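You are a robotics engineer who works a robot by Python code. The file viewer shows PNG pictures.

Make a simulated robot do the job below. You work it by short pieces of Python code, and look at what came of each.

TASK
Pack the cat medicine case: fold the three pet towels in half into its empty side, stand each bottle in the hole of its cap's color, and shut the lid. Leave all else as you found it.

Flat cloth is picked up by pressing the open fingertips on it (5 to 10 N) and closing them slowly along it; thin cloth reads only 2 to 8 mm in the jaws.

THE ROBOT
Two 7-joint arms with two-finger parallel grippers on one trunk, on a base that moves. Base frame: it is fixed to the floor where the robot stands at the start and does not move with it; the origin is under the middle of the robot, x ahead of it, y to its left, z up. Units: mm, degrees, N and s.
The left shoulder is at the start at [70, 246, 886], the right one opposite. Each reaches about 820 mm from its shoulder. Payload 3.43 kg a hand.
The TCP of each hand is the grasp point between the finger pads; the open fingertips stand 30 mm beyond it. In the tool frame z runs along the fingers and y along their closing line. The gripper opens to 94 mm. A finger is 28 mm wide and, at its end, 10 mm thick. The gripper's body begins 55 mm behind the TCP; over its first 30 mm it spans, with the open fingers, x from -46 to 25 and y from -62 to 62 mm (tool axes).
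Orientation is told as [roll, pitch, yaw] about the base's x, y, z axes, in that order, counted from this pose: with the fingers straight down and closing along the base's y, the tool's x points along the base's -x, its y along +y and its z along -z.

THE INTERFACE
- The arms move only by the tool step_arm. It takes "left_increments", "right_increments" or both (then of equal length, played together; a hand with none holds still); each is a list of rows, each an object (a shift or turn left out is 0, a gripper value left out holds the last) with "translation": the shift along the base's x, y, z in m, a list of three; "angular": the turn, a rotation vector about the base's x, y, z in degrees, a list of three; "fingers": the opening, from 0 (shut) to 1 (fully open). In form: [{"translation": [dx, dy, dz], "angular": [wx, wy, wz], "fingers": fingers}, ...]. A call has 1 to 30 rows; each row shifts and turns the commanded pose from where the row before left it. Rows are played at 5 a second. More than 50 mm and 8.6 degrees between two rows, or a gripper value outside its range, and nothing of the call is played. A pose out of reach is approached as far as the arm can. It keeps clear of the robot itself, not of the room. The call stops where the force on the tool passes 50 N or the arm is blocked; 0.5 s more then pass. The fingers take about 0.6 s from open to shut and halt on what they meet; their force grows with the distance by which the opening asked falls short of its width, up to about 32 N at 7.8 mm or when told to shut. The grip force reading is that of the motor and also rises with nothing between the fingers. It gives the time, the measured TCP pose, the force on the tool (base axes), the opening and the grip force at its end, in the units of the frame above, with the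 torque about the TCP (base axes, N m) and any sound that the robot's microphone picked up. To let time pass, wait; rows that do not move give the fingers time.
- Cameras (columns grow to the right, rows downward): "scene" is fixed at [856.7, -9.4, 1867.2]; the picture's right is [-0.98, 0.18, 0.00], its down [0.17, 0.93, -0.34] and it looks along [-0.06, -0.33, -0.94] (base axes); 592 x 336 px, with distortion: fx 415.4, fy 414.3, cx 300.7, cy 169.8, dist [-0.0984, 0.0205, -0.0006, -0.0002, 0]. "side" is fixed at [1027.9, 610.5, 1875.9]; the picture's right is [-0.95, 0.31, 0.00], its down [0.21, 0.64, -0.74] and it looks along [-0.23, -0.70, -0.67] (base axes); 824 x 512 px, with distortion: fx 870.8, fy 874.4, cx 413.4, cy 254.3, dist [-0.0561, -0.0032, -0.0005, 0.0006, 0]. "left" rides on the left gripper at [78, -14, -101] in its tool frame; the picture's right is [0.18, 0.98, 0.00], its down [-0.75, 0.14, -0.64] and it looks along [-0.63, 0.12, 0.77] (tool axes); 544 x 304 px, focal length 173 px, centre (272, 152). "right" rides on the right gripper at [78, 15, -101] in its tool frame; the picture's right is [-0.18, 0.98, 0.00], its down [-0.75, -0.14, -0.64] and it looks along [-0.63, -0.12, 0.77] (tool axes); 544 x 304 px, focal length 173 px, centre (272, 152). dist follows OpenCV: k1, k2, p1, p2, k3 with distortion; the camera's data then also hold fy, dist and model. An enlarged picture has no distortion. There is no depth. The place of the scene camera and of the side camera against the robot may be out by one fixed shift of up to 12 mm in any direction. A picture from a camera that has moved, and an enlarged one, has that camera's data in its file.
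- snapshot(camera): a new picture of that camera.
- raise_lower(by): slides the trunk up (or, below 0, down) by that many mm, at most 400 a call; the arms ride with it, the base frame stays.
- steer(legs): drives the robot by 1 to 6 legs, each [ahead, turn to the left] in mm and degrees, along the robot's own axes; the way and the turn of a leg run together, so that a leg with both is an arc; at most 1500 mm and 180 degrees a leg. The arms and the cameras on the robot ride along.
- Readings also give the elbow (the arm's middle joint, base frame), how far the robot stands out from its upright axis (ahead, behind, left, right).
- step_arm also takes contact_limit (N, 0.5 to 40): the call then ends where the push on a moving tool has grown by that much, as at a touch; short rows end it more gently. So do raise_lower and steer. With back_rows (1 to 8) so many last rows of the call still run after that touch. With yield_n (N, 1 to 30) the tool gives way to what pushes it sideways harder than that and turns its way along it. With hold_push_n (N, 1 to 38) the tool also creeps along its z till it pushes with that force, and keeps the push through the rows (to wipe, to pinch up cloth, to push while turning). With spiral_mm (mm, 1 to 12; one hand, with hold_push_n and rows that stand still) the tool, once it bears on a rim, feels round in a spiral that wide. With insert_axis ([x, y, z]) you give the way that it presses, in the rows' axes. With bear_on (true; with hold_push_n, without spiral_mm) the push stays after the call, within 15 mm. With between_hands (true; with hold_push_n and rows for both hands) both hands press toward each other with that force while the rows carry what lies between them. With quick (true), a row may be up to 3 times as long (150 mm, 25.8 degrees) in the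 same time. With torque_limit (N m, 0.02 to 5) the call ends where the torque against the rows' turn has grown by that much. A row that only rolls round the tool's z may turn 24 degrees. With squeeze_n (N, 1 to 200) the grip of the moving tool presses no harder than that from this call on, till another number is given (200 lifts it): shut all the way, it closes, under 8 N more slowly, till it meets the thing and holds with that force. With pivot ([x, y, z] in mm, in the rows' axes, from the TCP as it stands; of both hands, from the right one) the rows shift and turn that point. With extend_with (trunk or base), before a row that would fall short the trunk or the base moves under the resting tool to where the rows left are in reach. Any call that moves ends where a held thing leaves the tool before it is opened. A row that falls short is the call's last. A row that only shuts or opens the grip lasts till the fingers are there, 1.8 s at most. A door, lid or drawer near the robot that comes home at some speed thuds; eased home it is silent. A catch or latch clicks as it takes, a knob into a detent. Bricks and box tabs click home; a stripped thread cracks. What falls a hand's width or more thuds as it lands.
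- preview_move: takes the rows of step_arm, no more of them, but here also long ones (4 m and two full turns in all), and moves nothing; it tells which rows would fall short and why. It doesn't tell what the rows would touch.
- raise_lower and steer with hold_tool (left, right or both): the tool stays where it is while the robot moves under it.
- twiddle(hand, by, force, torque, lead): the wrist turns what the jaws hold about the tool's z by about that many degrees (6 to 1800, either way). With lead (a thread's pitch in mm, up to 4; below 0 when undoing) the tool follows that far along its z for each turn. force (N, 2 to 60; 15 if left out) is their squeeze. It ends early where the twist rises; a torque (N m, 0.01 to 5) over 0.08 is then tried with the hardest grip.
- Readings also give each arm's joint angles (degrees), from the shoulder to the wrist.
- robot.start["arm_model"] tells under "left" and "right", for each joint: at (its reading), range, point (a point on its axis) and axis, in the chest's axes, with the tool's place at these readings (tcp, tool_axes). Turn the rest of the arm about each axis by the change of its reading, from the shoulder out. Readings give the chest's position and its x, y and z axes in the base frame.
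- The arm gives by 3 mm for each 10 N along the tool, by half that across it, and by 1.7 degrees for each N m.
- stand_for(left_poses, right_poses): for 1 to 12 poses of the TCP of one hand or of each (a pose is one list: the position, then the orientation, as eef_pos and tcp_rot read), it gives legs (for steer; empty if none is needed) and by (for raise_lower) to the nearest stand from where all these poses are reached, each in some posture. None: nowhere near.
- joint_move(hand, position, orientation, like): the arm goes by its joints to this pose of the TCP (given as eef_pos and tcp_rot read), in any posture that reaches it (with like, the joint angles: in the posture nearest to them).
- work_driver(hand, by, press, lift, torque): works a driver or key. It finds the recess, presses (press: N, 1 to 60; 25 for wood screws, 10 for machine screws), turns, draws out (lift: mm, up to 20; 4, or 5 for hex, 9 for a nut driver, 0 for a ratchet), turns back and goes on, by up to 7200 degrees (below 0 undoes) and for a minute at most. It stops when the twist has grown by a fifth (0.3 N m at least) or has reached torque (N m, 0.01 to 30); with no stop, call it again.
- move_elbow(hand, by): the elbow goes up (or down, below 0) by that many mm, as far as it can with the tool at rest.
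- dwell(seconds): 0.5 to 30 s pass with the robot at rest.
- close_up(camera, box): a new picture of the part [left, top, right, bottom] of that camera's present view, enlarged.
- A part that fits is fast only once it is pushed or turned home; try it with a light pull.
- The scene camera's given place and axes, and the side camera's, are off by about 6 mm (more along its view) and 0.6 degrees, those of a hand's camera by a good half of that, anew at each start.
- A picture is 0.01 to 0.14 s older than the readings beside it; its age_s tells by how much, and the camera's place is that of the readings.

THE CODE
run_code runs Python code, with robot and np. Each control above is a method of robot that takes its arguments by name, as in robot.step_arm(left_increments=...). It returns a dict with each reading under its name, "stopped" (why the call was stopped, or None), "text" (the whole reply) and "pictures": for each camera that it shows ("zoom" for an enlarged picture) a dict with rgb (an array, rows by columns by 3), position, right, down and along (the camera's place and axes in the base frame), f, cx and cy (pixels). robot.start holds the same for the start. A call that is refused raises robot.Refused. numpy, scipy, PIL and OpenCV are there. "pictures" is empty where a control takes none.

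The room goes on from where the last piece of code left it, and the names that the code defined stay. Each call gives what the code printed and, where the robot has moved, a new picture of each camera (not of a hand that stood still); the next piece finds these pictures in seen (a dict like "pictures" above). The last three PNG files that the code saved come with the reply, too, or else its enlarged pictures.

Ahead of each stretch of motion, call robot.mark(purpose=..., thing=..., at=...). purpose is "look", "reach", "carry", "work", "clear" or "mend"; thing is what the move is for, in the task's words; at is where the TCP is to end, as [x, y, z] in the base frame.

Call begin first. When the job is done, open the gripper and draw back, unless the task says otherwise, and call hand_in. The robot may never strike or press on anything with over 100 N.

Request:
begin()

```text
The code runs in /workdir/runs/start0.
clock: 0.0
left_eef_pos: [485.7, 59.6, 1102.2]
left_tcp_rot: [0.0, 0.0, 0.0]
left_force: [0.0, 0.0, 0.0]
left_wrist_torque: [0.0, 0.0, 0.0]
left_grip_width: 94.0
left_grasp_force: 0.0
left_joint angles: [152.6, -8.5, 29.5, 37.4, 56.9, -152.5, 90.9]
left_elbow: [224.0, 189.0, 1126.0]
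right_eef_pos: [446.3, -312.5, 1125.8]
right_tcp_rot: [0.0, 0.0, 0.0]
right_force: [0.0, 0.0, 0.0]
right_wrist_torque: [0.0, 0.0, 0.0]
right_grip_width: 94.0
right_grasp_force: 0.0
right_joint angles: [164.4, 26.0, 34.1, 58.0, 71.2, 163.9, 118.6]
right_elbow: [166.0, -358.0, 1137.0]
trunk travel left (down, up): [-466.0, 374.0]
robot x, y, heading: [0.3, 0.0, -0.0]
stands out: [530.0, 270.0, 310.0, 430.0]
chest position: [0.1, -0.1, 885.8]
chest axes: [[1.0, 0.0, -0.0001], [0.0, 1.0, 0.0001], [0.0001, -0.0001, 1.0]]
at 0 s; pictures: scene, right, left, side
```

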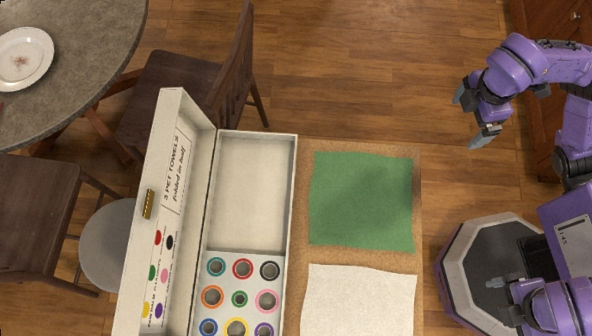

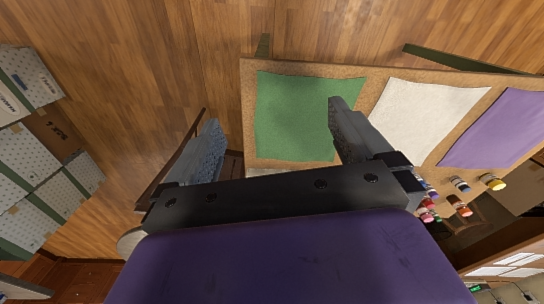

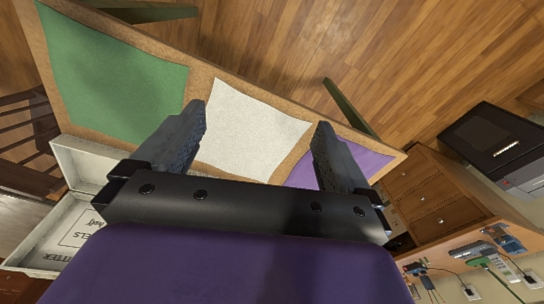

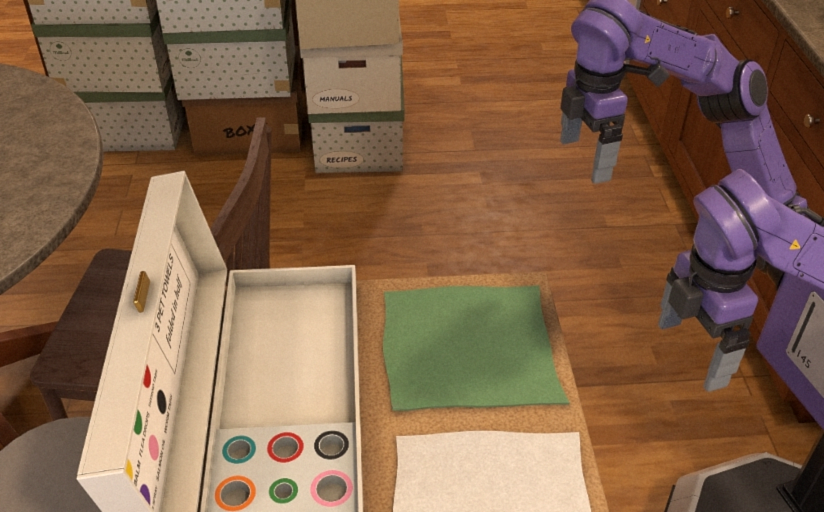

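```python
print(robot.start.keys())
for k,v in robot.start['pictures'].items():
    print(k,{a:(b if a!='rgb' else b.shape) for a,b in v.items()})
print(robot.start['arm_model'])
from PIL import Image
import cv2
def save(pic,name,scale=1):
    im=Image.fromarray(np.asarray(pic['rgb']).astype(np.uint8))
    if scale!=1: im=im.resize((int(im.width*scale),int(im.height*scale)),Image.LANCZOS)
    im.save(name)
save(robot.start['pictures']['scene'],'a.png',2.5)
save(robot.start['pictures']['right'],'b.png',2.5)
save(robot.start['pictures']['left'],'c.png',2.5)
```

```text
dict_keys(['stopped', 'text', 'clock', 'left_eef_pos', 'left_tcp_rot', 'left_force', 'left_wrist_torque', 'left_grip_width', 'left_grasp_force', 'left_joint angles', 'left_elbow', 'right_eef_pos', 'right_tcp_rot', 'right_force', 'right_wrist_torque', 'right_grip_width', 'right_grasp_force', 'right_joint angles', 'right_elbow', 'trunk travel left (down, up)', 'robot x, y, heading', 'stands out', 'chest position', 'chest axes', 'pictures', 'arm_model'])
scene {'position': array([ 856.7,   -9.4, 1867.2]), 'right': array([-0.9837,  0.1797,  0.    ]), 'down': array([ 0.1692,  0.9262, -0.337 ]), 'along': array([-0.0606, -0.3315, -0.9415]), 'f': 415.4, 'cx': 300.7, 'cy': 169.8, 'fy': 414.3, 'dist': array([-0.0984,  0.0205, -0.0006, -0.0002,  0.    ]), 'model': 'radial', 'age_s': 0.081, 'rgb': (336, 592, 3)}
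right {'position': array([ 368.6, -297.7, 1226.3]), 'right': array([0.1855, 0.9826, 0.001 ]), 'down': array([ 0.7526, -0.1428,  0.6428]), 'along': array([ 0.6318, -0.1185, -0.766 ]), 'f': 172.9, 'cx': 272.0, 'cy': 152.0, 'age_s': 0.048, 'rgb': (304, 544, 3)}
left {'position': array([ 408.4,   45.5, 1202.5]), 'right': array([-1.826e-01,  9.832e-01, -6.000e-04]), 'down': array([0.7531, 0.1402, 0.6429]), 'along': array([ 0.6322,  0.1169, -0.766 ]), 'f': 172.9, 'cx': 272.0, 'cy': 152.0, 'age_s': 0.042, 'rgb': (304, 544, 3)}
side {'position': array([1027.9,  610.5, 1875.9]), 'right': array([-0.9506,  0.3105,  0.    ]), 'down': array([ 0.2084,  0.6381, -0.7412]), 'along': array([-0.2301, -0.7046, -0.6712]), 'f': 870.8, 'cx': 413.4, 'cy': 254.3, 'fy': 874.4, 'dist': array([-0.0561, -0.0032, -0.0005,  0.0006,  0.    ]), 'model': 'radial', 'age_s': 0.046, 'rgb': (512, 824, 3)}
{'left': {'at': [152.64, -8.5, 29.45, 37.37, 56.89, -152.49, 90.9], 'range': [[-66.0, 170.0], [-23.0, 147.0], [-147.0, 147.0], [2.0, 144.0], [-164.0, 164.0], [-164.0, 164.0], [-172.0, 172.0]], 'point': [[69.9, 177.2, 0.1], [69.9, 246.4, 0.0], [109.4, 233.6, 76.4], [223.4, 189.2, 240.6], [300.9, 153.8, 311.9], [485.2, 60.0, 406.6], [485.2, 60.0, 351.6]], 'axis': [[0.0, -1.0, 0.0001], [-0.8882, 0.0001, 0.4595], [-0.4544, 0.1477, -0.8785], [0.4959, 0.8612, -0.1118], [-0.8103, 0.4126, -0.4161], [-0.8663, 0.0143, 0.4993], [-0.001, 0.001, 1.0]], 'slides': [False, False, False, False, False, False, False], 'tcp': [485.4, 59.8, 216.6], 'tool_axes': [[-1.0, 0.0003, -0.001], [0.0003, 1.0, -0.001], [0.001, -0.001, -1.0]]}, 'right': {'at': [164.39, 26.02, 34.09, 57.96, 71.23, 163.86, 118.56], 'range': [[-66.0, 170.0], [-23.0, 147.0], [-147.0, 147.0], [2.0, 144.0], [-164.0, 164.0], [-164.0, 164.0], [-172.0, 172.0]], 'point':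 [[69.9, -177.0, 0.1], [69.9, -246.2, 0.1], [90.9, -284.3, 75.3], [165.5, -358.2, 251.1], [250.1, -356.4, 323.1], [445.8, -312.2, 430.2], [445.8, -312.2, 375.2]], 'axis': [[0.0, -1.0, 0.0001], [0.9632, 0.0, -0.269], [0.2417, -0.4386, 0.8656], [-0.4421, 0.7443, 0.5006], [0.8605, 0.1943, 0.471], [0.7612, 0.4137, -0.4994], [0.0011, 0.0, -1.0]], 'slides': [False, False, False, False, False, False, False], 'tcp': [446.0, -312.2, 240.2], 'tool_axes': [[-1.0, 0.0004, -0.0011], [0.0004, 1.0, 0.0], [0.0011, 0.0, -1.0]]}}
at 0 s; pictures: a.png, b.png, c.png
```

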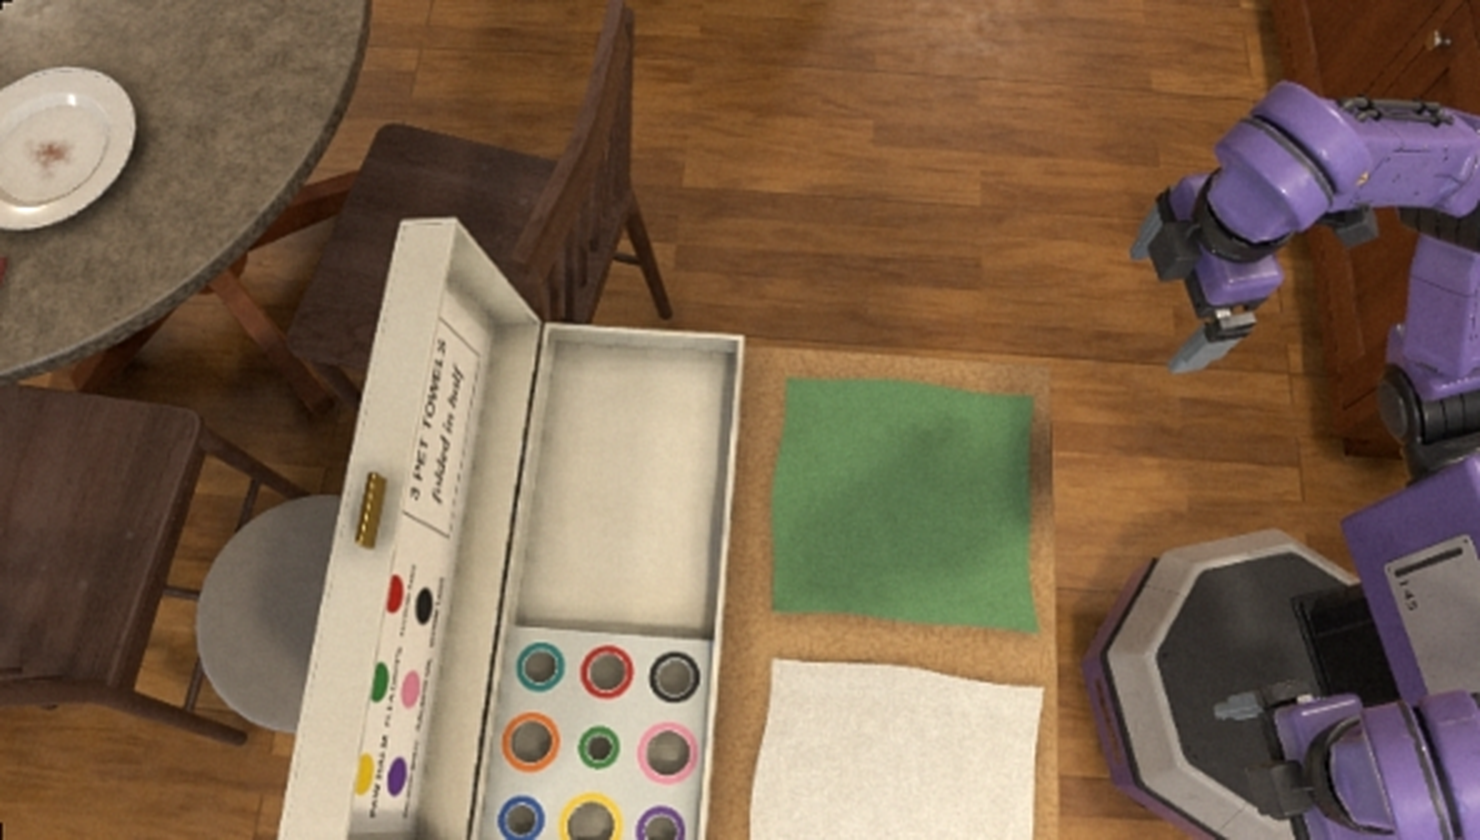

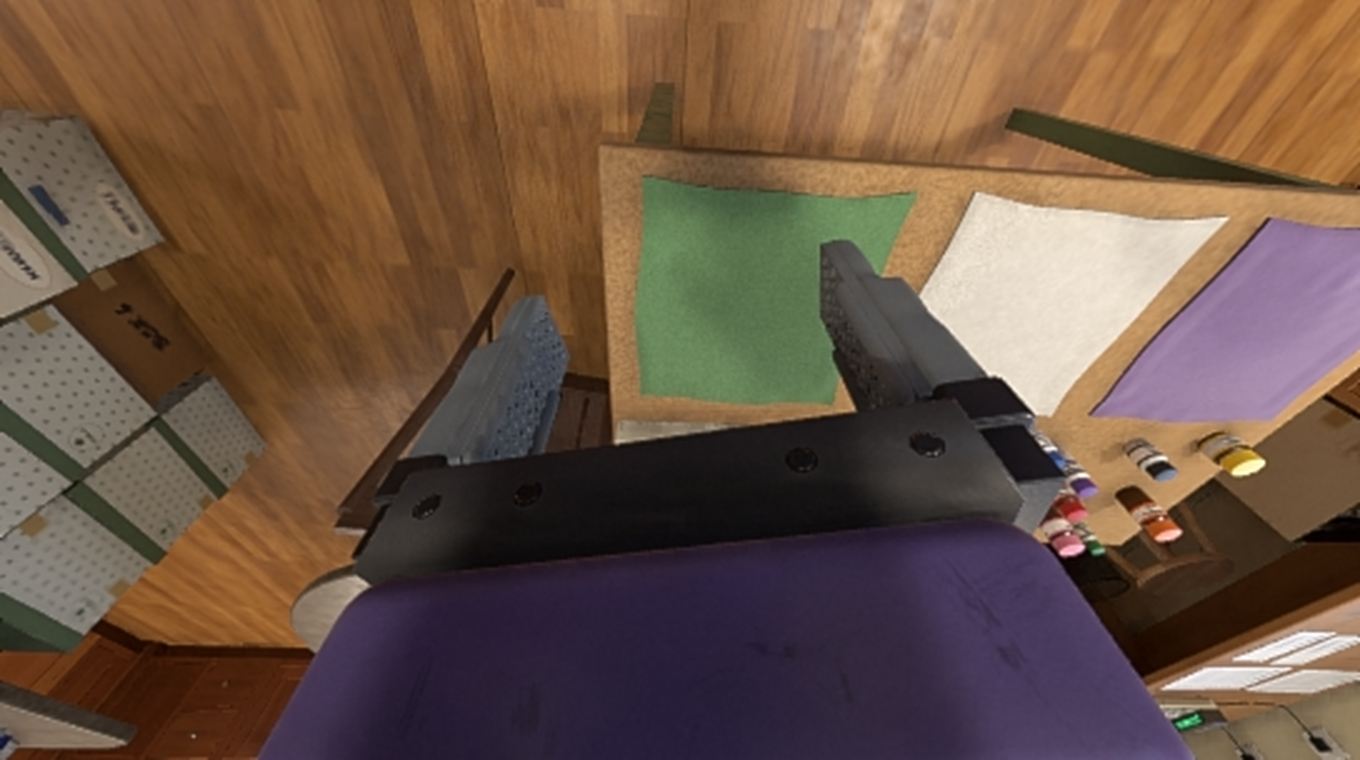

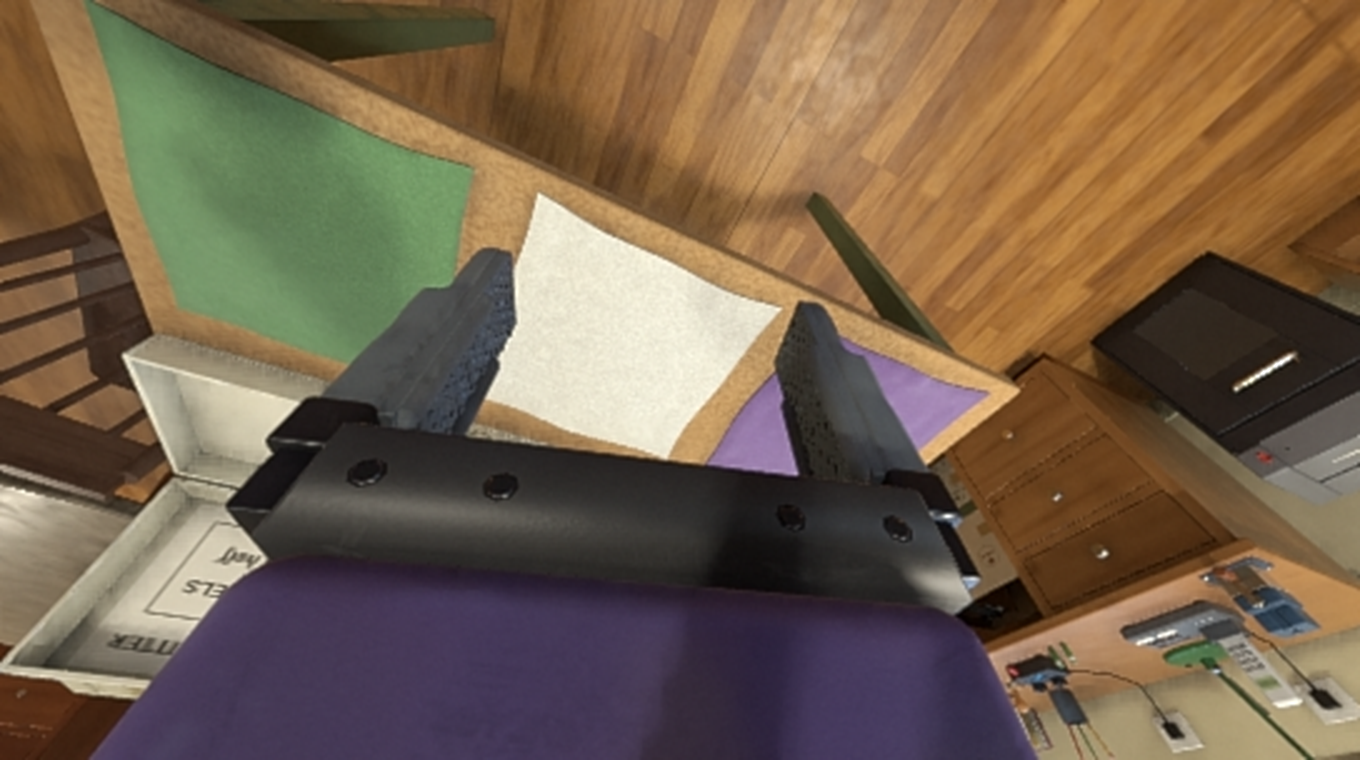

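```python
P0=robot.start['pictures']
z1=robot.close_up(camera='side',box=[60,150,400,512])['pictures']
print(z1.keys())
z1=z1['zoom']; print({a:(b if a!='rgb' else b.shape) for a,b in z1.items()})
z2=robot.close_up(camera='scene',box=[90,70,330,336])['pictures']['zoom']
print({a:(b if a!='rgb' else b.shape) for a,b in z2.items()})
z3=robot.close_up(camera='right',box=[400,150,544,240])['pictures']['zoom']
print({a:(b if a!='rgb' else b.shape) for a,b in z3.items()})
save(z1,'a.png');save(z2,'b.png');save(z3,'c.png')
```

```text
dict_keys(['zoom'])
{'position': array([1027.9,  610.5, 1875.9]), 'right': array([-0.9506,  0.3105,  0.    ]), 'down': array([ 0.2084,  0.6381, -0.7412]), 'along': array([-0.2301, -0.7046, -0.6712]), 'f': 1216.7, 'cx': 593.9, 'cy': 146.4, 'age_s': 0.046, 'rgb': (511, 824, 3)}
{'position': array([ 856.7,   -9.4, 1867.2]), 'right': array([-0.9837,  0.1797,  0.    ]), 'down': array([ 0.1692,  0.9262, -0.337 ]), 'along': array([-0.0606, -0.3315, -0.9415]), 'f': 501.9, 'cx': 387.8, 'cy': 124.5, 'age_s': 0.081, 'rgb': (335, 592, 3)}
{'position': array([ 368.6, -297.7, 1226.3]), 'right': array([0.1855, 0.9826, 0.001 ]), 'down': array([ 0.7526, -0.1428,  0.6428]), 'along': array([ 0.6318, -0.1185, -0.766 ]), 'f': 583.9, 'cx': -374.8, 'cy': 6.8, 'age_s': 0.048, 'rgb': (304, 544, 3)}
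at 0 s; pictures: a.png, b.png, c.png
```

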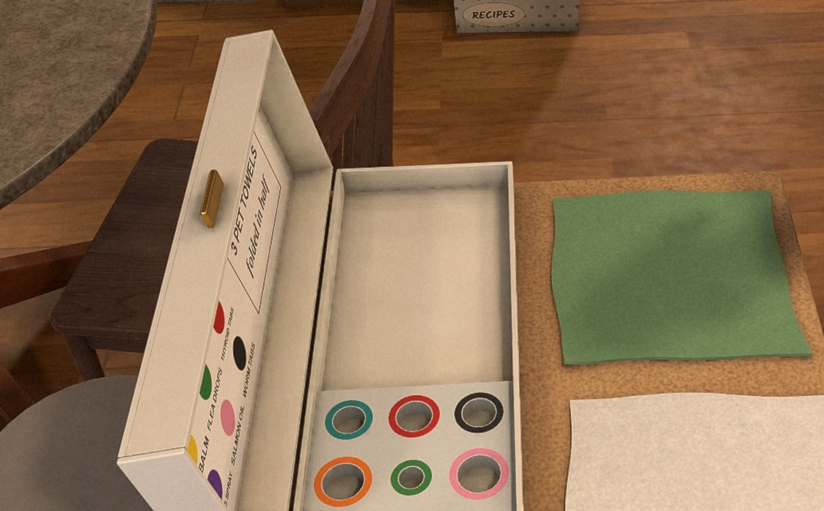

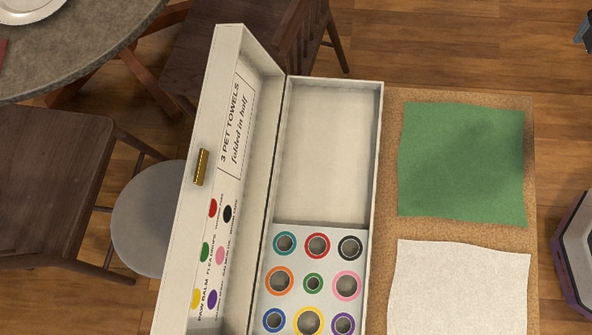

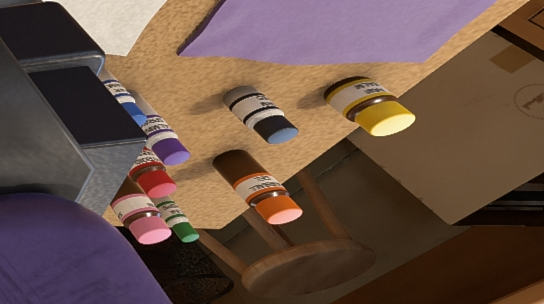

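```python
def ray(pic,u,v):
    fx=pic['f']; fy=pic.get('fy',fx)
    if 'dist' in pic and pic.get('dist') is not None:
        K=np.array([[fx,0,pic['cx']],[0,fy,pic['cy']],[0,0,1.]])
        x,y=cv2.undistortPoints(np.array([[[u,v]]],float),K,np.array(pic['dist'],float))[0,0]
    else:
        x=(u-pic['cx'])/fx;y=(v-pic['cy'])/fy
    d=np.array(pic['along'])+x*np.array(pic['right'])+y*np.array(pic['down'])
    return np.array(pic['position'],float),d/np.linalg.norm(d)
def onz(pic,u,v,z):
    o,d=ray(pic,u,v); return o+d*(z-o[2])/d[2]
def tri(*obs):
    A=np.zeros((3,3));b=np.zeros(3);rs=[]
    for pic,u,v in obs:
        o,d=ray(pic,u,v);M=np.eye(3)-np.outer(d,d);A+=M;b+=M@o;rs.append((o,M))
    p=np.linalg.solve(A,b)
    return p,[round(float(np.linalg.norm(M@(p-o))),1) for o,M in rs]
def proj(pic,p):
    q=np.array(p,float)-pic['position']
    z=q@pic['along'];x=q@pic['right']/z;y=q@pic['down']/z
    if 'dist' in pic and pic.get('dist') is not None:
        k1,k2,p1,p2,k3=pic['dist'];r2=x*x+y*y;c=1+k1*r2+k2*r2*r2+k3*r2**3
        x,y=x*c+2*p1*x*y+p2*(r2+2*x*x),y*c+p1*(r2+2*y*y)+2*p2*x*y
    return np.array([pic['cx']+pic['f']*x,pic['cy']+pic.get('fy',pic['f'])*y])
np.set_printoptions(precision=1,suppress=True)
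S,D,R,L=P0['scene'],P0['side'],P0['right'],P0['left']
def s(u,v): return (u/2.5-0.3,v/2.5-0.3)
print('green near right',tri((S,*s(1034,396)),(D,540,286),(R,*s(643,177)),(L,*s(83,-3))))
print('green near right',tri((S,*s(1034,396)),(D,540,286),(R,*s(643,177))))
print('green near left',tri((S,*s(1036,633)),(D,569,403),(R,*s(917,192)),(L,*s(473,168))))
print('green far right',tri((S,*s(787,378)),(D,385,291),(R,*s(641,394)),(L,*s(177,309))))
print('green far left',tri((S,*s(774,611)),(D,392,410),(R,*s(834,403))))
print('white near right',tri((S,*s(1043,688)),(D,580,432),(R,*s(976,192)),(L,*s(539,193))))
print('white near left',tri((R,*s(1228,217)),(L,*s(781,308))))
print('white far left',tri((R,*s(1052,415)),(L,*s(668,457))))
print('white far right',tri((S,*s(773,659)),(D,396,436)))
print('case near right top',tri((S,*s(744,336)),(D,355,265.5),(L,*s(122,355))))
print('case far right top',tri((S,*s(544,323)),(D,230,270),(L,*s(173,474))))
print('lid top right',tri((S,*s(456,218)),(D,185,171)))
print('lid top right back',tri((S,*s(402,221)),(D,151,176)))
print('red',tri((S,*s(607,671)),(D,285.5,447)))
print('teal',tri((S,*s(540,666)),(D,239,449)))
print('black',tri((S,*s(675,676)),(D,331,444)))
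print('orange',tri((S,*s(531,742)),(D,235,493)))
print('green',tri((S,*s(599,747)),(D,283.5,490.5)))
print('pink',tri((S,*s(668,753)),(D,332,488)))
print('table near right',tri((S,*s(1052,367)),(D,546,273),(R,*s(600,144))))
```

```text
green near right (array([ 474.3, -357.7,  808.1]), [3.8, 4.5, 7.2, 2.1])
green near right (array([ 475.2, -357.2,  809.1]), [3.5, 4.1, 7.5])
green near left (array([ 537.5, -108.8,  805.8]), [5.8, 4.6, 7.7, 1.7])
green far right (array([ 737. , -428.9,  805.6]), [4.4, 6.7, 11.7, 3.7])
green far left (array([ 800.1, -177.3,  807. ]), [4.0, 7.3, 10.9])
white near right (array([546.5, -54.1, 807.2]), [4.8, 3.7, 6.3, 1.2])
white near left (array([611.4, 188.6, 812. ]), [3.4, 3.4])
white far left (array([857.5, 111.4, 818.9]), [2.4, 2.4])
white far right (array([ 813.3, -130.8,  816.9]), [0.4, 0.4])
case near right top (array([ 779.7, -475.9,  842. ]), [2.8, 2.1, 1.7])
case far right top (array([ 990.4, -531.7,  842.7]), [4.6, 2.2, 2.8])
lid top right (array([1029.3, -532. , 1067.1]), [0.8, 0.8])
lid top right back (array([1080.5, -542.6, 1061.6]), [0.4, 0.4])
red (array([ 974.8, -145. ,  840.5]), [1.2, 1.2])
teal (array([1038.9, -161. ,  841.8]), [1.1, 1.1])
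black (array([ 911. , -128.7,  841.9]), [0.4, 0.4])
orange (array([1056.4,  -90.5,  842.3]), [0.8, 0.8])
green (array([992.5, -74.8, 841.5]), [1.1, 1.1])
pink (array([928.3, -57.8, 842.1]), [1.1, 1.1])
table near right (array([ 444.6, -390.1,  801.4]), [2.6, 6.7, 9.0])
at 0 s; pictures: none, as the robot has not moved
```

```python
za=robot.close_up(camera='scene',box=[400,130,592,336])['pictures']['zoom']
zb=robot.close_up(camera='side',box=[560,200,824,512])['pictures']['zoom']
save(za,'a.png',2);save(zb,'b.png',1.5)
th=np.radians(-14.3)
U=np.array([np.cos(th),np.sin(th),0]);V=np.array([-np.sin(th),np.cos(th),0]);O=np.array([445,-390,0.])
def T(u,v,z): return O+U*u+V*v+np.array([0,0,z])
def toT(p): q=np.array(p)-O; return np.array([q@U,q@V,q[2]])
def projN(pic,P):
    q=P-pic['position']
    z=q@pic['along'];x=q@pic['right']/z;y=q@pic['down']/z
    if 'dist' in pic and pic.get('dist') is not None:
        k1,k2,p1,p2,k3=pic['dist'];r2=x*x+y*y;c=1+k1*r2+k2*r2*r2+k3*r2**3
        x,y=x*c+2*p1*x*y+p2*(r2+2*x*x),y*c+p1*(r2+2*y*y)+2*p2*x*y
    X=pic['cx']+pic['f']*x;Y=pic['cy']+pic.get('fy',pic['f'])*y
    X[z<=0]=-1e4
    return X,Y
def rect(pic,z,u0=-50,u1=700,v0=-100,v1=1100,sc=1.0,grid=50):
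    # top view: up = +u, left = +v
    us=u1-np.arange(int((u1-u0)*sc))/sc; vs=v1-np.arange(int((v1-v0)*sc))/sc
    VV,UU=np.meshgrid(vs,us)
    P=O+UU[...,None]*U+VV[...,None]*V+np.array([0,0,z])
    X,Y=projN(pic,P)
    im=cv2.remap(np.asarray(pic['rgb']).astype(np.uint8),X.astype(np.float32),Y.astype(np.float32),cv2.INTER_CUBIC)
    if grid:
        ov=im.copy()
        for u in range(int(np.ceil(u0/grid))*grid,int(u1)+1,grid):
            y=int(round((u1-u)*sc));cv2.line(ov,(0,y),(im.shape[1],y),(0,255,255),1)
        for v in range(int(np.ceil(v0/grid))*grid,int(v1)+1,grid):
            x=int(round((v1-v)*sc));cv2.line(ov,(x,0),(x,im.shape[0]),(0,255,255),1)
        im=cv2.addWeighted(ov,0.3,im,0.7,0)
        for u in range(int(np.ceil(u0/grid))*grid,int(u1)+1,grid):
            cv2.putText(im,str(u),(0,int((u1-u)*sc)-2),0,0.4,(255,255,0),1)
        for v in range(int(np.ceil(v0/grid))*grid,int(v1)+1,grid):
            cv2.putText(im,str(v),(int((v1-v)*sc)+2,12),0,0.4,(255,255,0),1)
    return im
def sv(im,name): Image.fromarray(im).save(name)
sv(np.vstack([rect(R,805),rect(L,805)]),'c.png')
print('legs feet', toT(onz(R,*s(662,85),0)), toT(onz(R,*s(1012,120),0)), toT(onz(L,*s(492,30),0)), toT(onz(L,*s(812,198),0)))
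print('robot',toT([0,0,0]))
```

```text
legs feet [26.3 35.4  0. ] [ 43.6 897.3   0. ] [46.6 50.5  0. ] [ 45.1 886.7   0. ]
robot [-527.5  268.     0. ]
at 0 s; pictures: a.png, b.png, c.png
```

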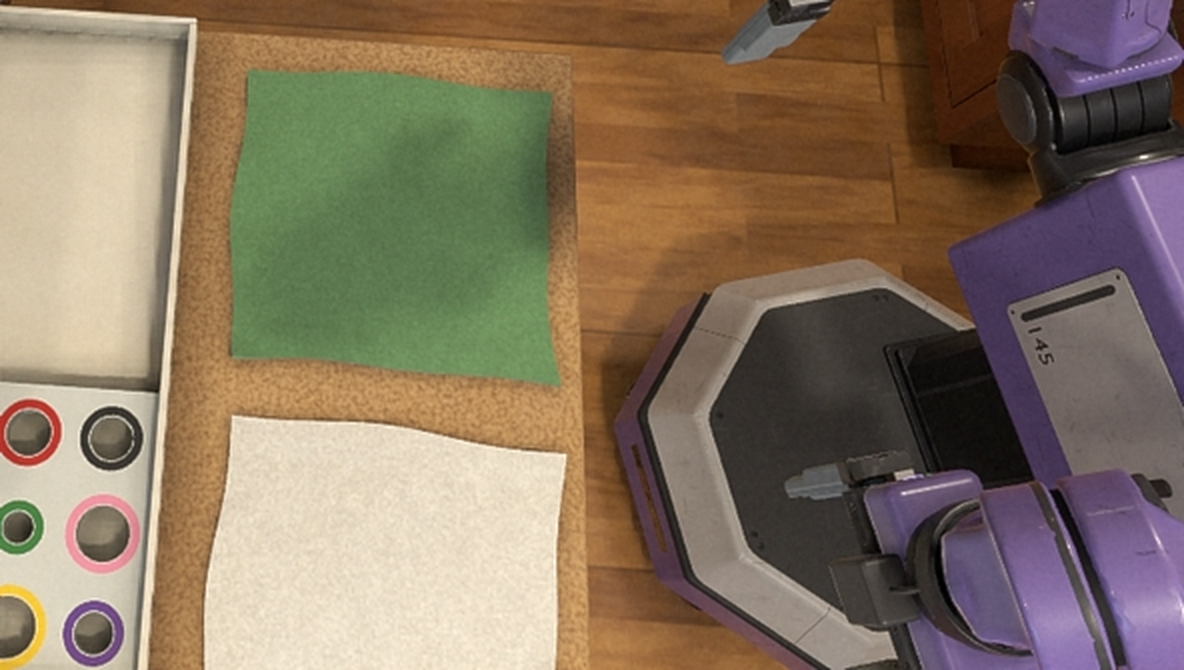

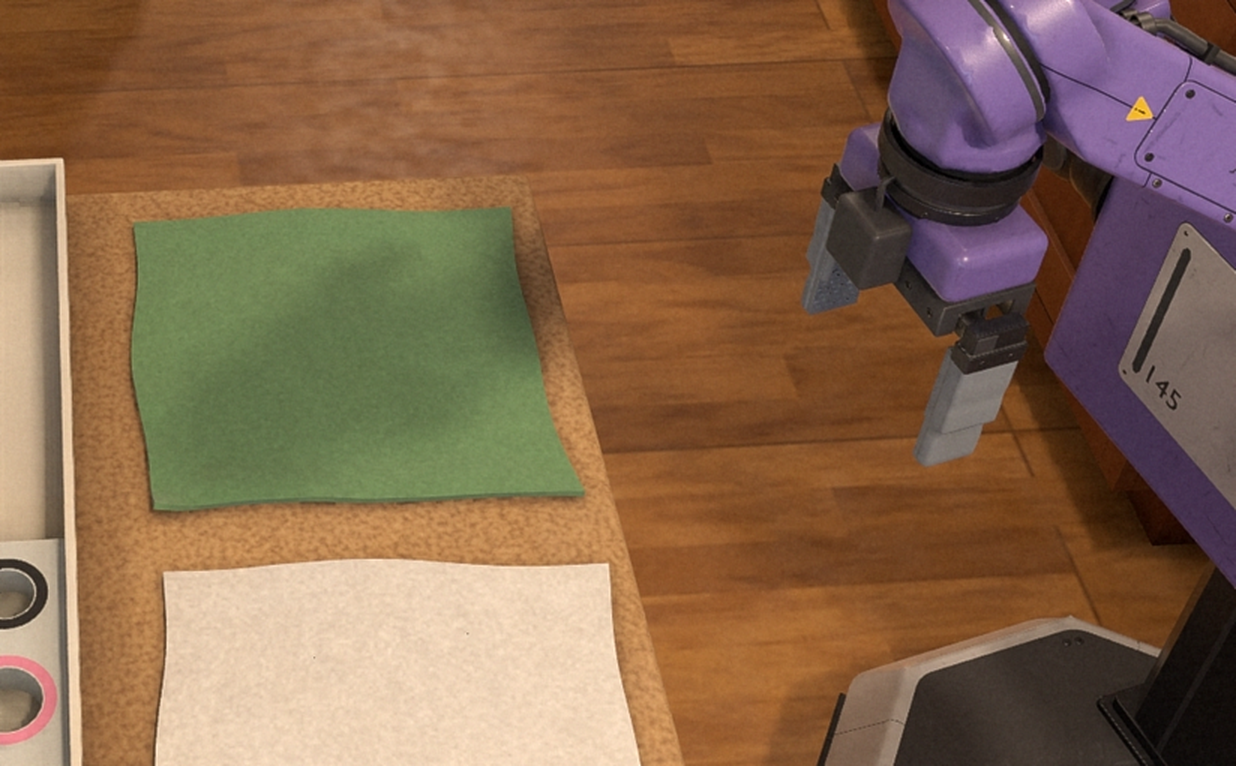

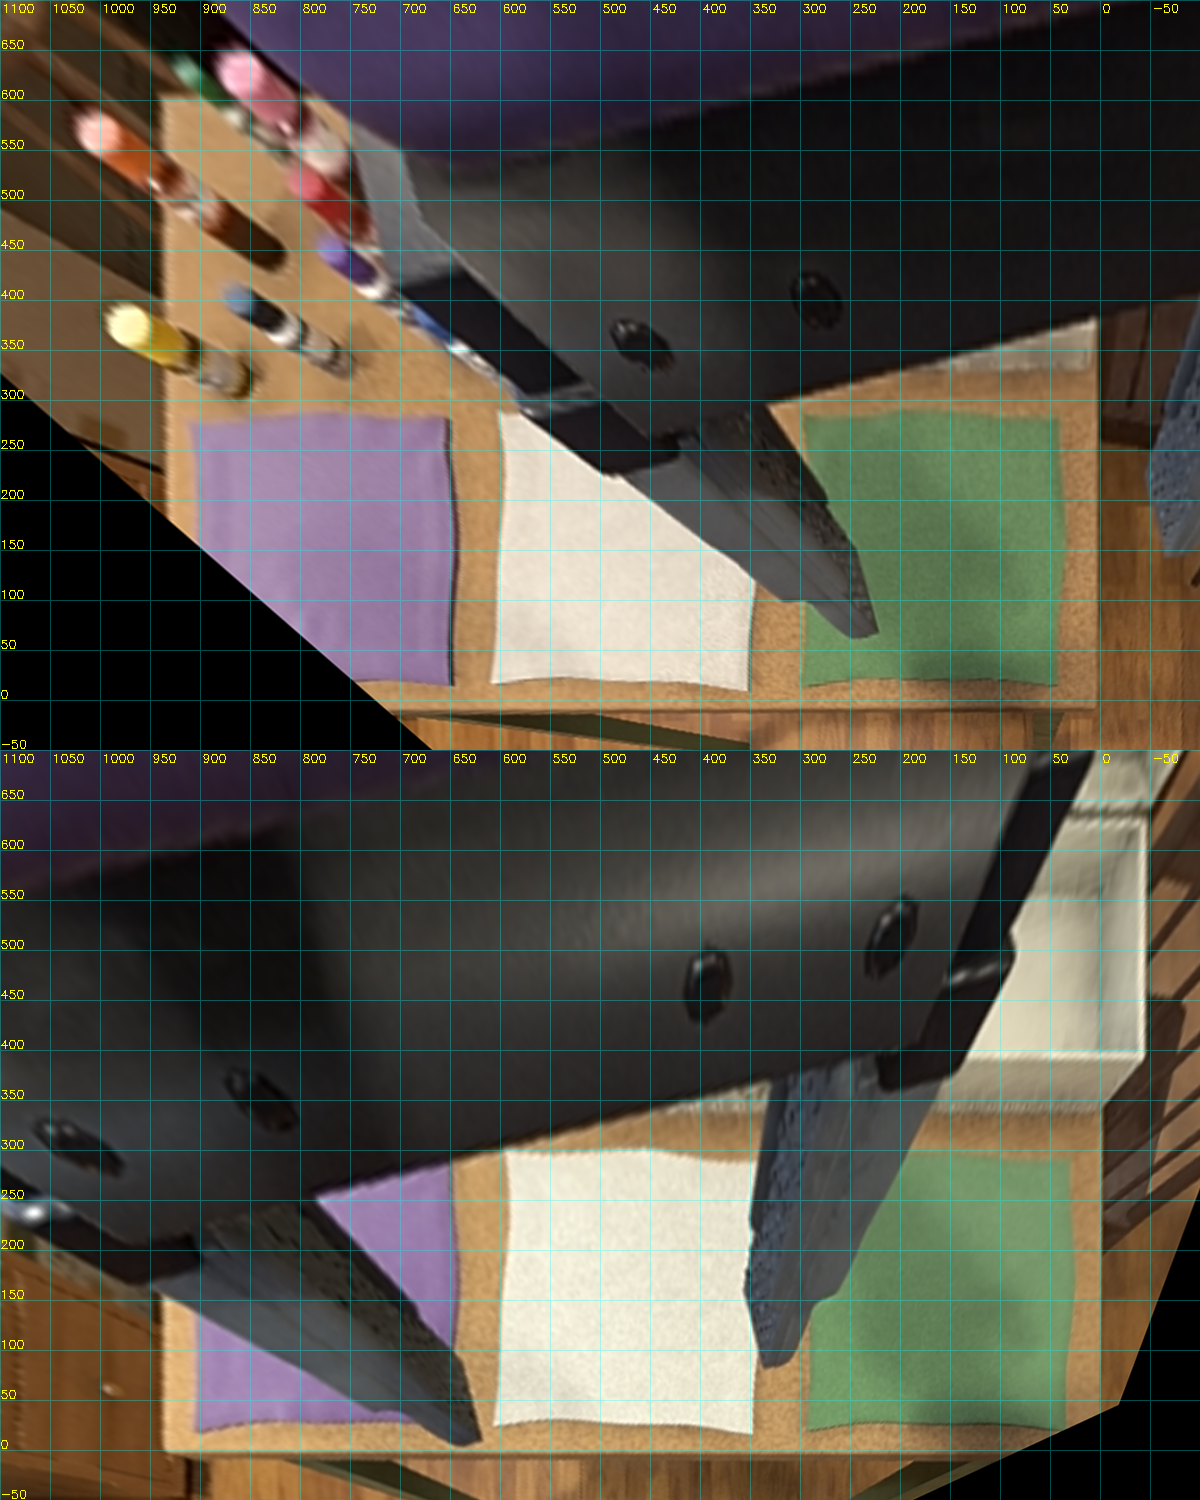

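```python
from scipy.spatial.transform import Rotation as Rot
R0=np.array([[-1,0,0],[0,1,0],[0,0,-1.]])
def rotm(rpy): return Rot.from_euler('xyz',rpy,degrees=True).as_matrix()@R0
def rpy_of(M): return Rot.from_matrix(M@R0.T).as_euler('xyz',degrees=True)
CAM={'scene':S,'side':D}
def zoom_at(cam,p,w=None,base=None):
    base=base or CAM[cam]
    H,W=base['rgb'].shape[:2]
    w=w or W/6; h=w*H/W
    c=proj(base,p)
    l=min(max(c[0]-w/2,0),W-w);t=min(max(c[1]-h/2,0),H-h)
    return robot.close_up(camera=cam,box=[int(l),int(t),int(l+w),int(t+h)])['pictures']['zoom']
def tips(st,h):
    p=np.array(st[h+'_eef_pos']);M=rotm(st[h+'_tcp_rot']);w=st[h+'_grip_width']/2
    return [p+M@np.array([x,sg*y,30]) for sg in(1,-1) for (x,y) in((14,w),(14,w+10),(-14,w+10),(-14,w))]
def draw(pic,pts,col=(255,0,0),sc=1):
    im=cv2.resize(np.asarray(pic['rgb']).astype(np.uint8),None,fx=sc,fy=sc,interpolation=cv2.INTER_CUBIC)
    for p in pts:
        q=(proj(pic,p)+0.0)*sc
        if abs(q).max()<5000: cv2.circle(im,(int(round(q[0])),int(round(q[1]))),2,col,-1)
    return im
st=robot.start
Z={}
for cam in('scene','side'):
    for h in('left','right'):
        Z[cam,h]=zoom_at(cam,np.array(st[h+'_eef_pos'])+[0,0,-10])
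sv(np.vstack([draw(Z['scene',h],tips(st,h),sc=2) for h in('left','right')]),'a.png')
sv(np.vstack([draw(Z['side',h],tips(st,h),sc=1.5) for h in('left','right')]),'b.png')
for k in Z: print(k,Z[k]['f'],Z[k]['cx'],Z[k]['cy'],Z[k]['rgb'].shape)
```

```text
('scene', 'left') 2204.0 -848.4 -599.4 (335, 592, 3)
('scene', 'right') 2343.5 -690.5 444.5 (335, 592, 3)
('side', 'left') 5114.2 -1281.5 -315.6 (511, 824, 3)
('side', 'right') 5153.3 -646.2 843.0 (511, 824, 3)
at 0 s; pictures: a.png, b.png
```

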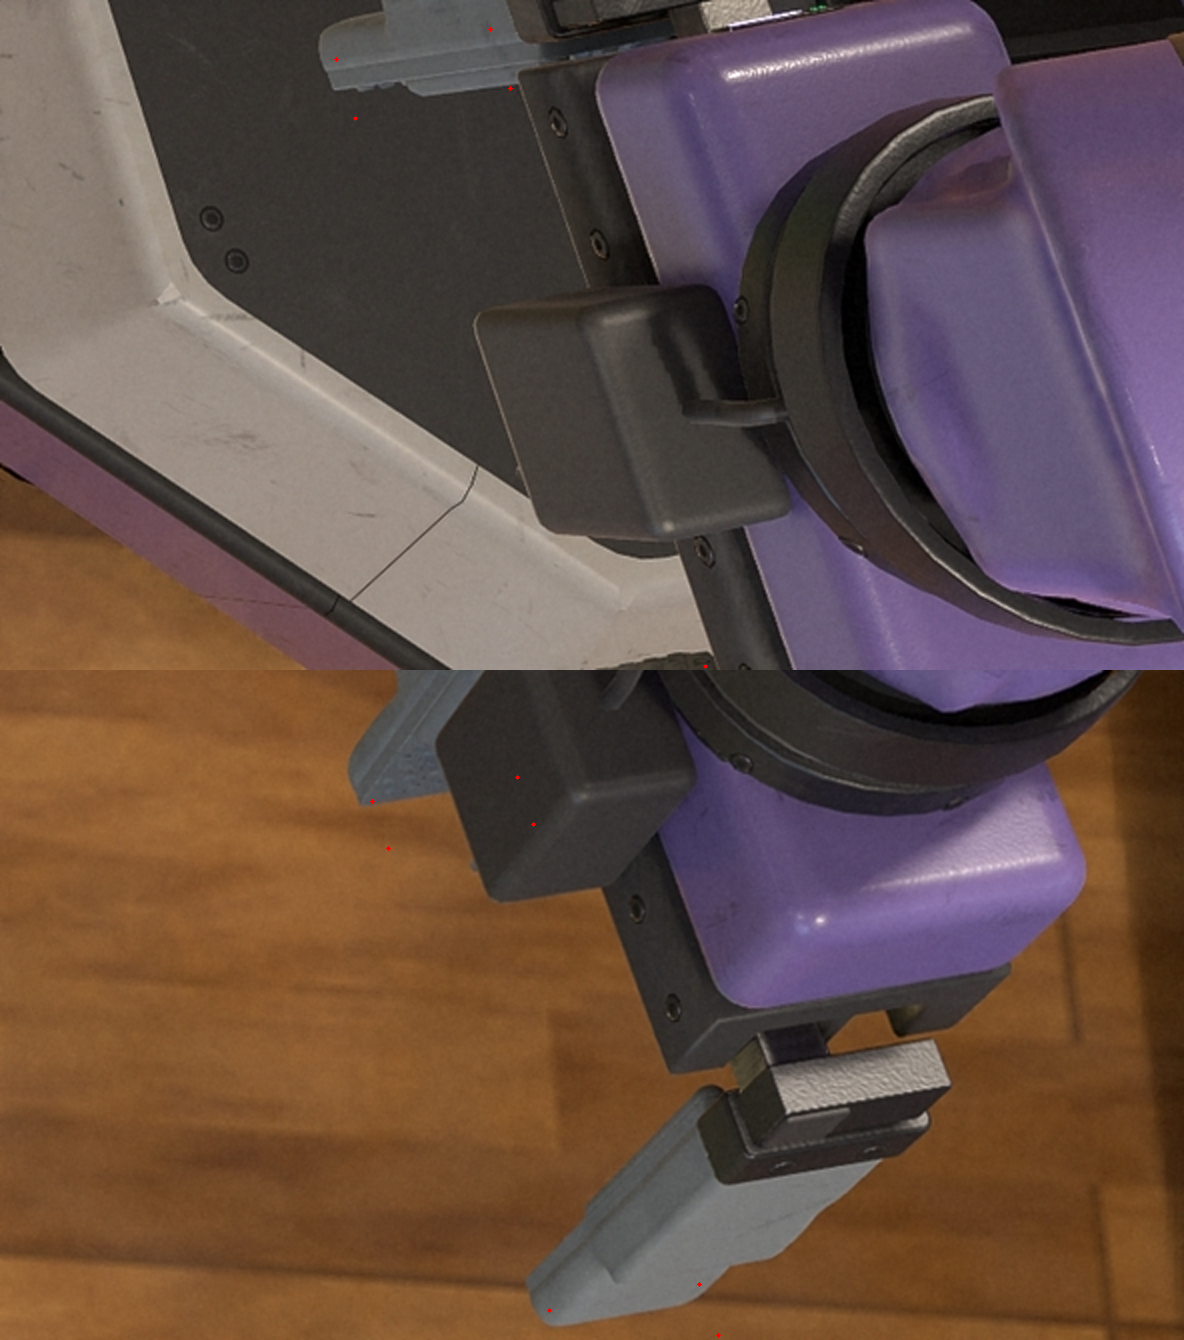

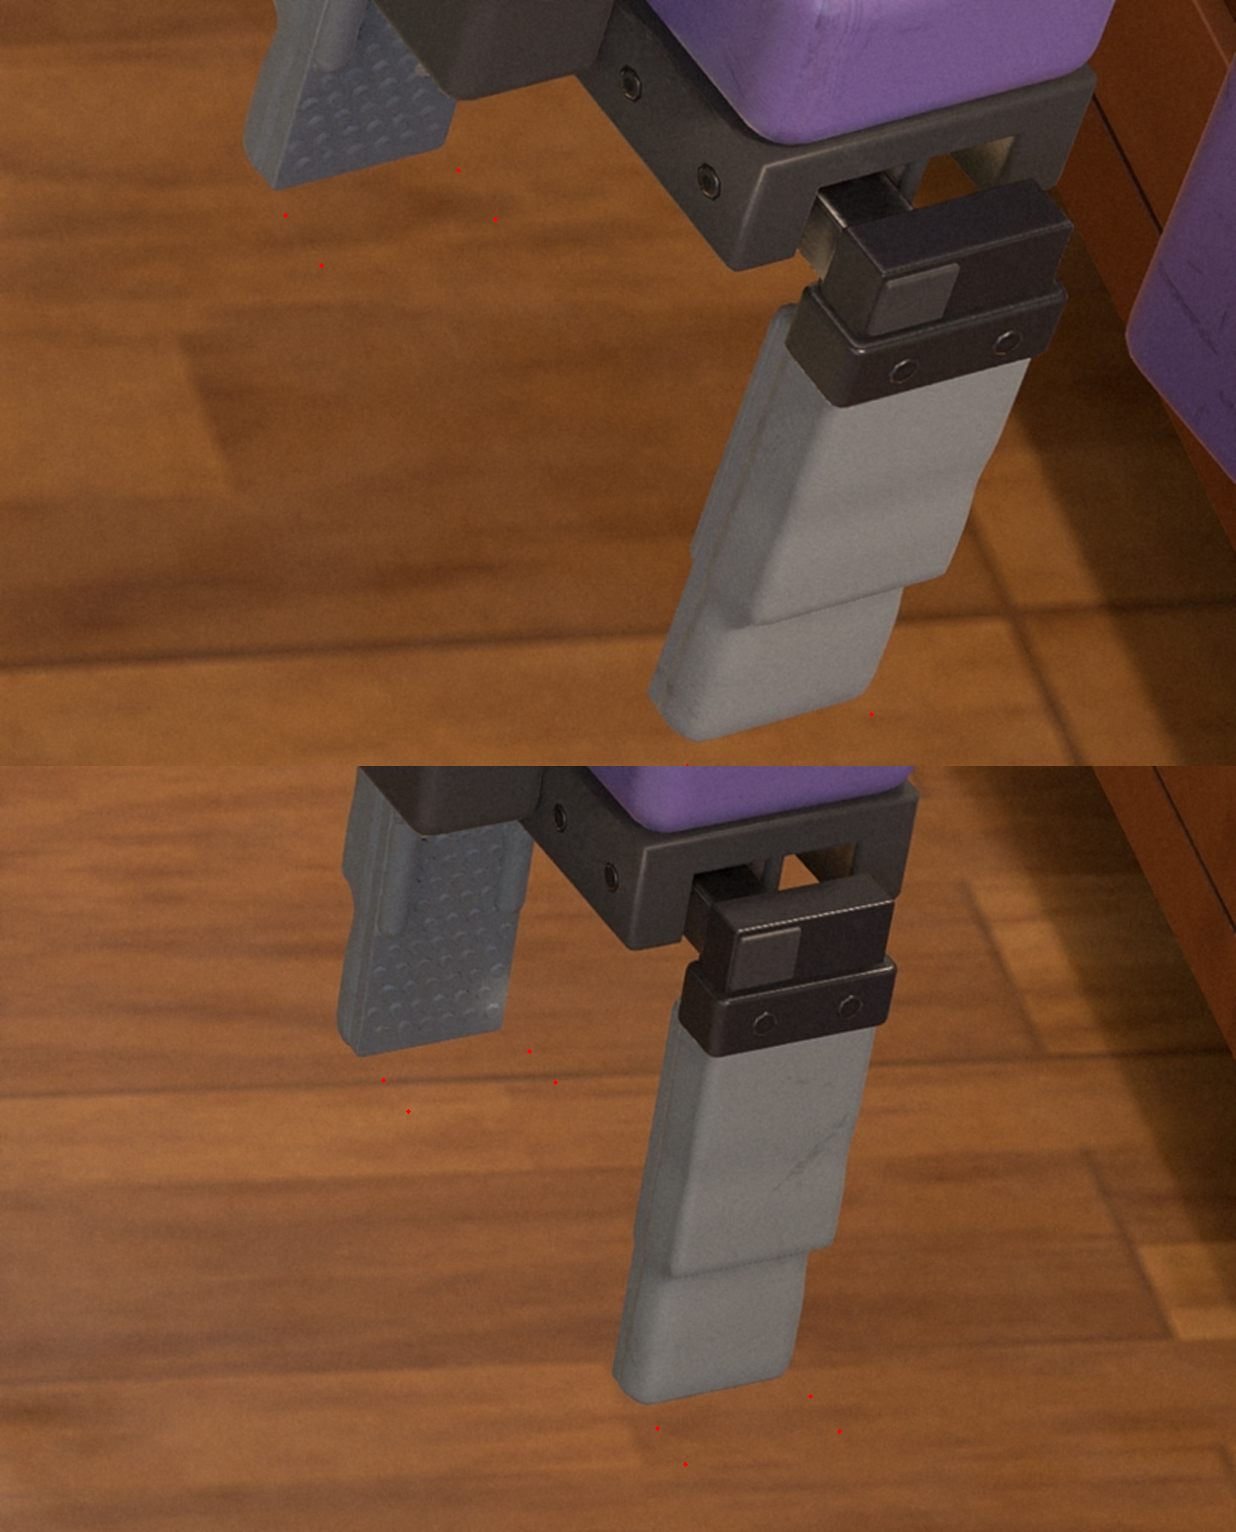

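```python
CAM.update(left=L,right=R)
def crop_at(cam,p,half=110,w=None):
    base=CAM[cam]; c=proj(base,p); H,W=base['rgb'].shape[:2]
    if not(0<=c[0]<W and 0<=c[1]<H) or (np.array(p)-base['position'])@base['along']<0: return None
    z=dict(zoom_at(cam,p,w)); q=proj(z,p); x0=int(q[0])-half;y0=int(q[1])-half
    im=cv2.copyMakeBorder(np.asarray(z['rgb']).astype(np.uint8),400,400,400,400,cv2.BORDER_CONSTANT)
    z['rgb']=im[y0+400:y0+400+2*half,x0+400:x0+400+2*half].copy(); z['cx']-=x0;z['cy']-=y0; z['cam']=cam
    return z
def sheet(items,cols,half=110,name='a.png'):
    # items: list of (label,cam,point); returns list of crops, tile origin in sheet
    n=len(items);rows=(n+cols-1)//cols;s_=2*half
    im=np.zeros((rows*s_,cols*s_,3),np.uint8);out=[]
    for i,(lab,cam,p) in enumerate(items):
        z=crop_at(cam,p,half);r,c=divmod(i,cols)
        out.append((lab,z,c*s_,r*s_))
        if z is None: continue
        t=z['rgb'].copy()
        cv2.putText(t,lab+' '+cam,(3,12),0,0.4,(255,255,0),1);cv2.rectangle(t,(0,0),(s_-1,s_-1),(0,0,0),1)
        im[r*s_:(r+1)*s_,c*s_:(c+1)*s_]=t
    sv(im,name);return (out,cols,s_)
F={'gNR':[474,-358,808],'gNL':[537.5,-109,807],'gFR':[737,-429,806],'gFL':[800,-177,807],'wNR':[546.5,-54,807],'wNL':[611,189,808],'cNR':[780,-476,842],'cFR':[990,-532,842],'tNR':[445,-390,803],'wFR':[812,-134,808]}
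k=list(F)
SH1=sheet([(n,c,F[n]) for c in('scene','side','left','right') for n in k[:5]],5,name='a.png')
SH2=sheet([(n,c,F[n]) for c in('scene','side','left','right') for n in k[5:]],5,name='b.png')
SH3=sheet([('tip%d'%i,h,tips(st,h)[i]) for h in('left','right') for i in(0,3,4,7)],4,name='c.png')
```

```text
at 0 s; pictures: a.png, b.png, c.png
```

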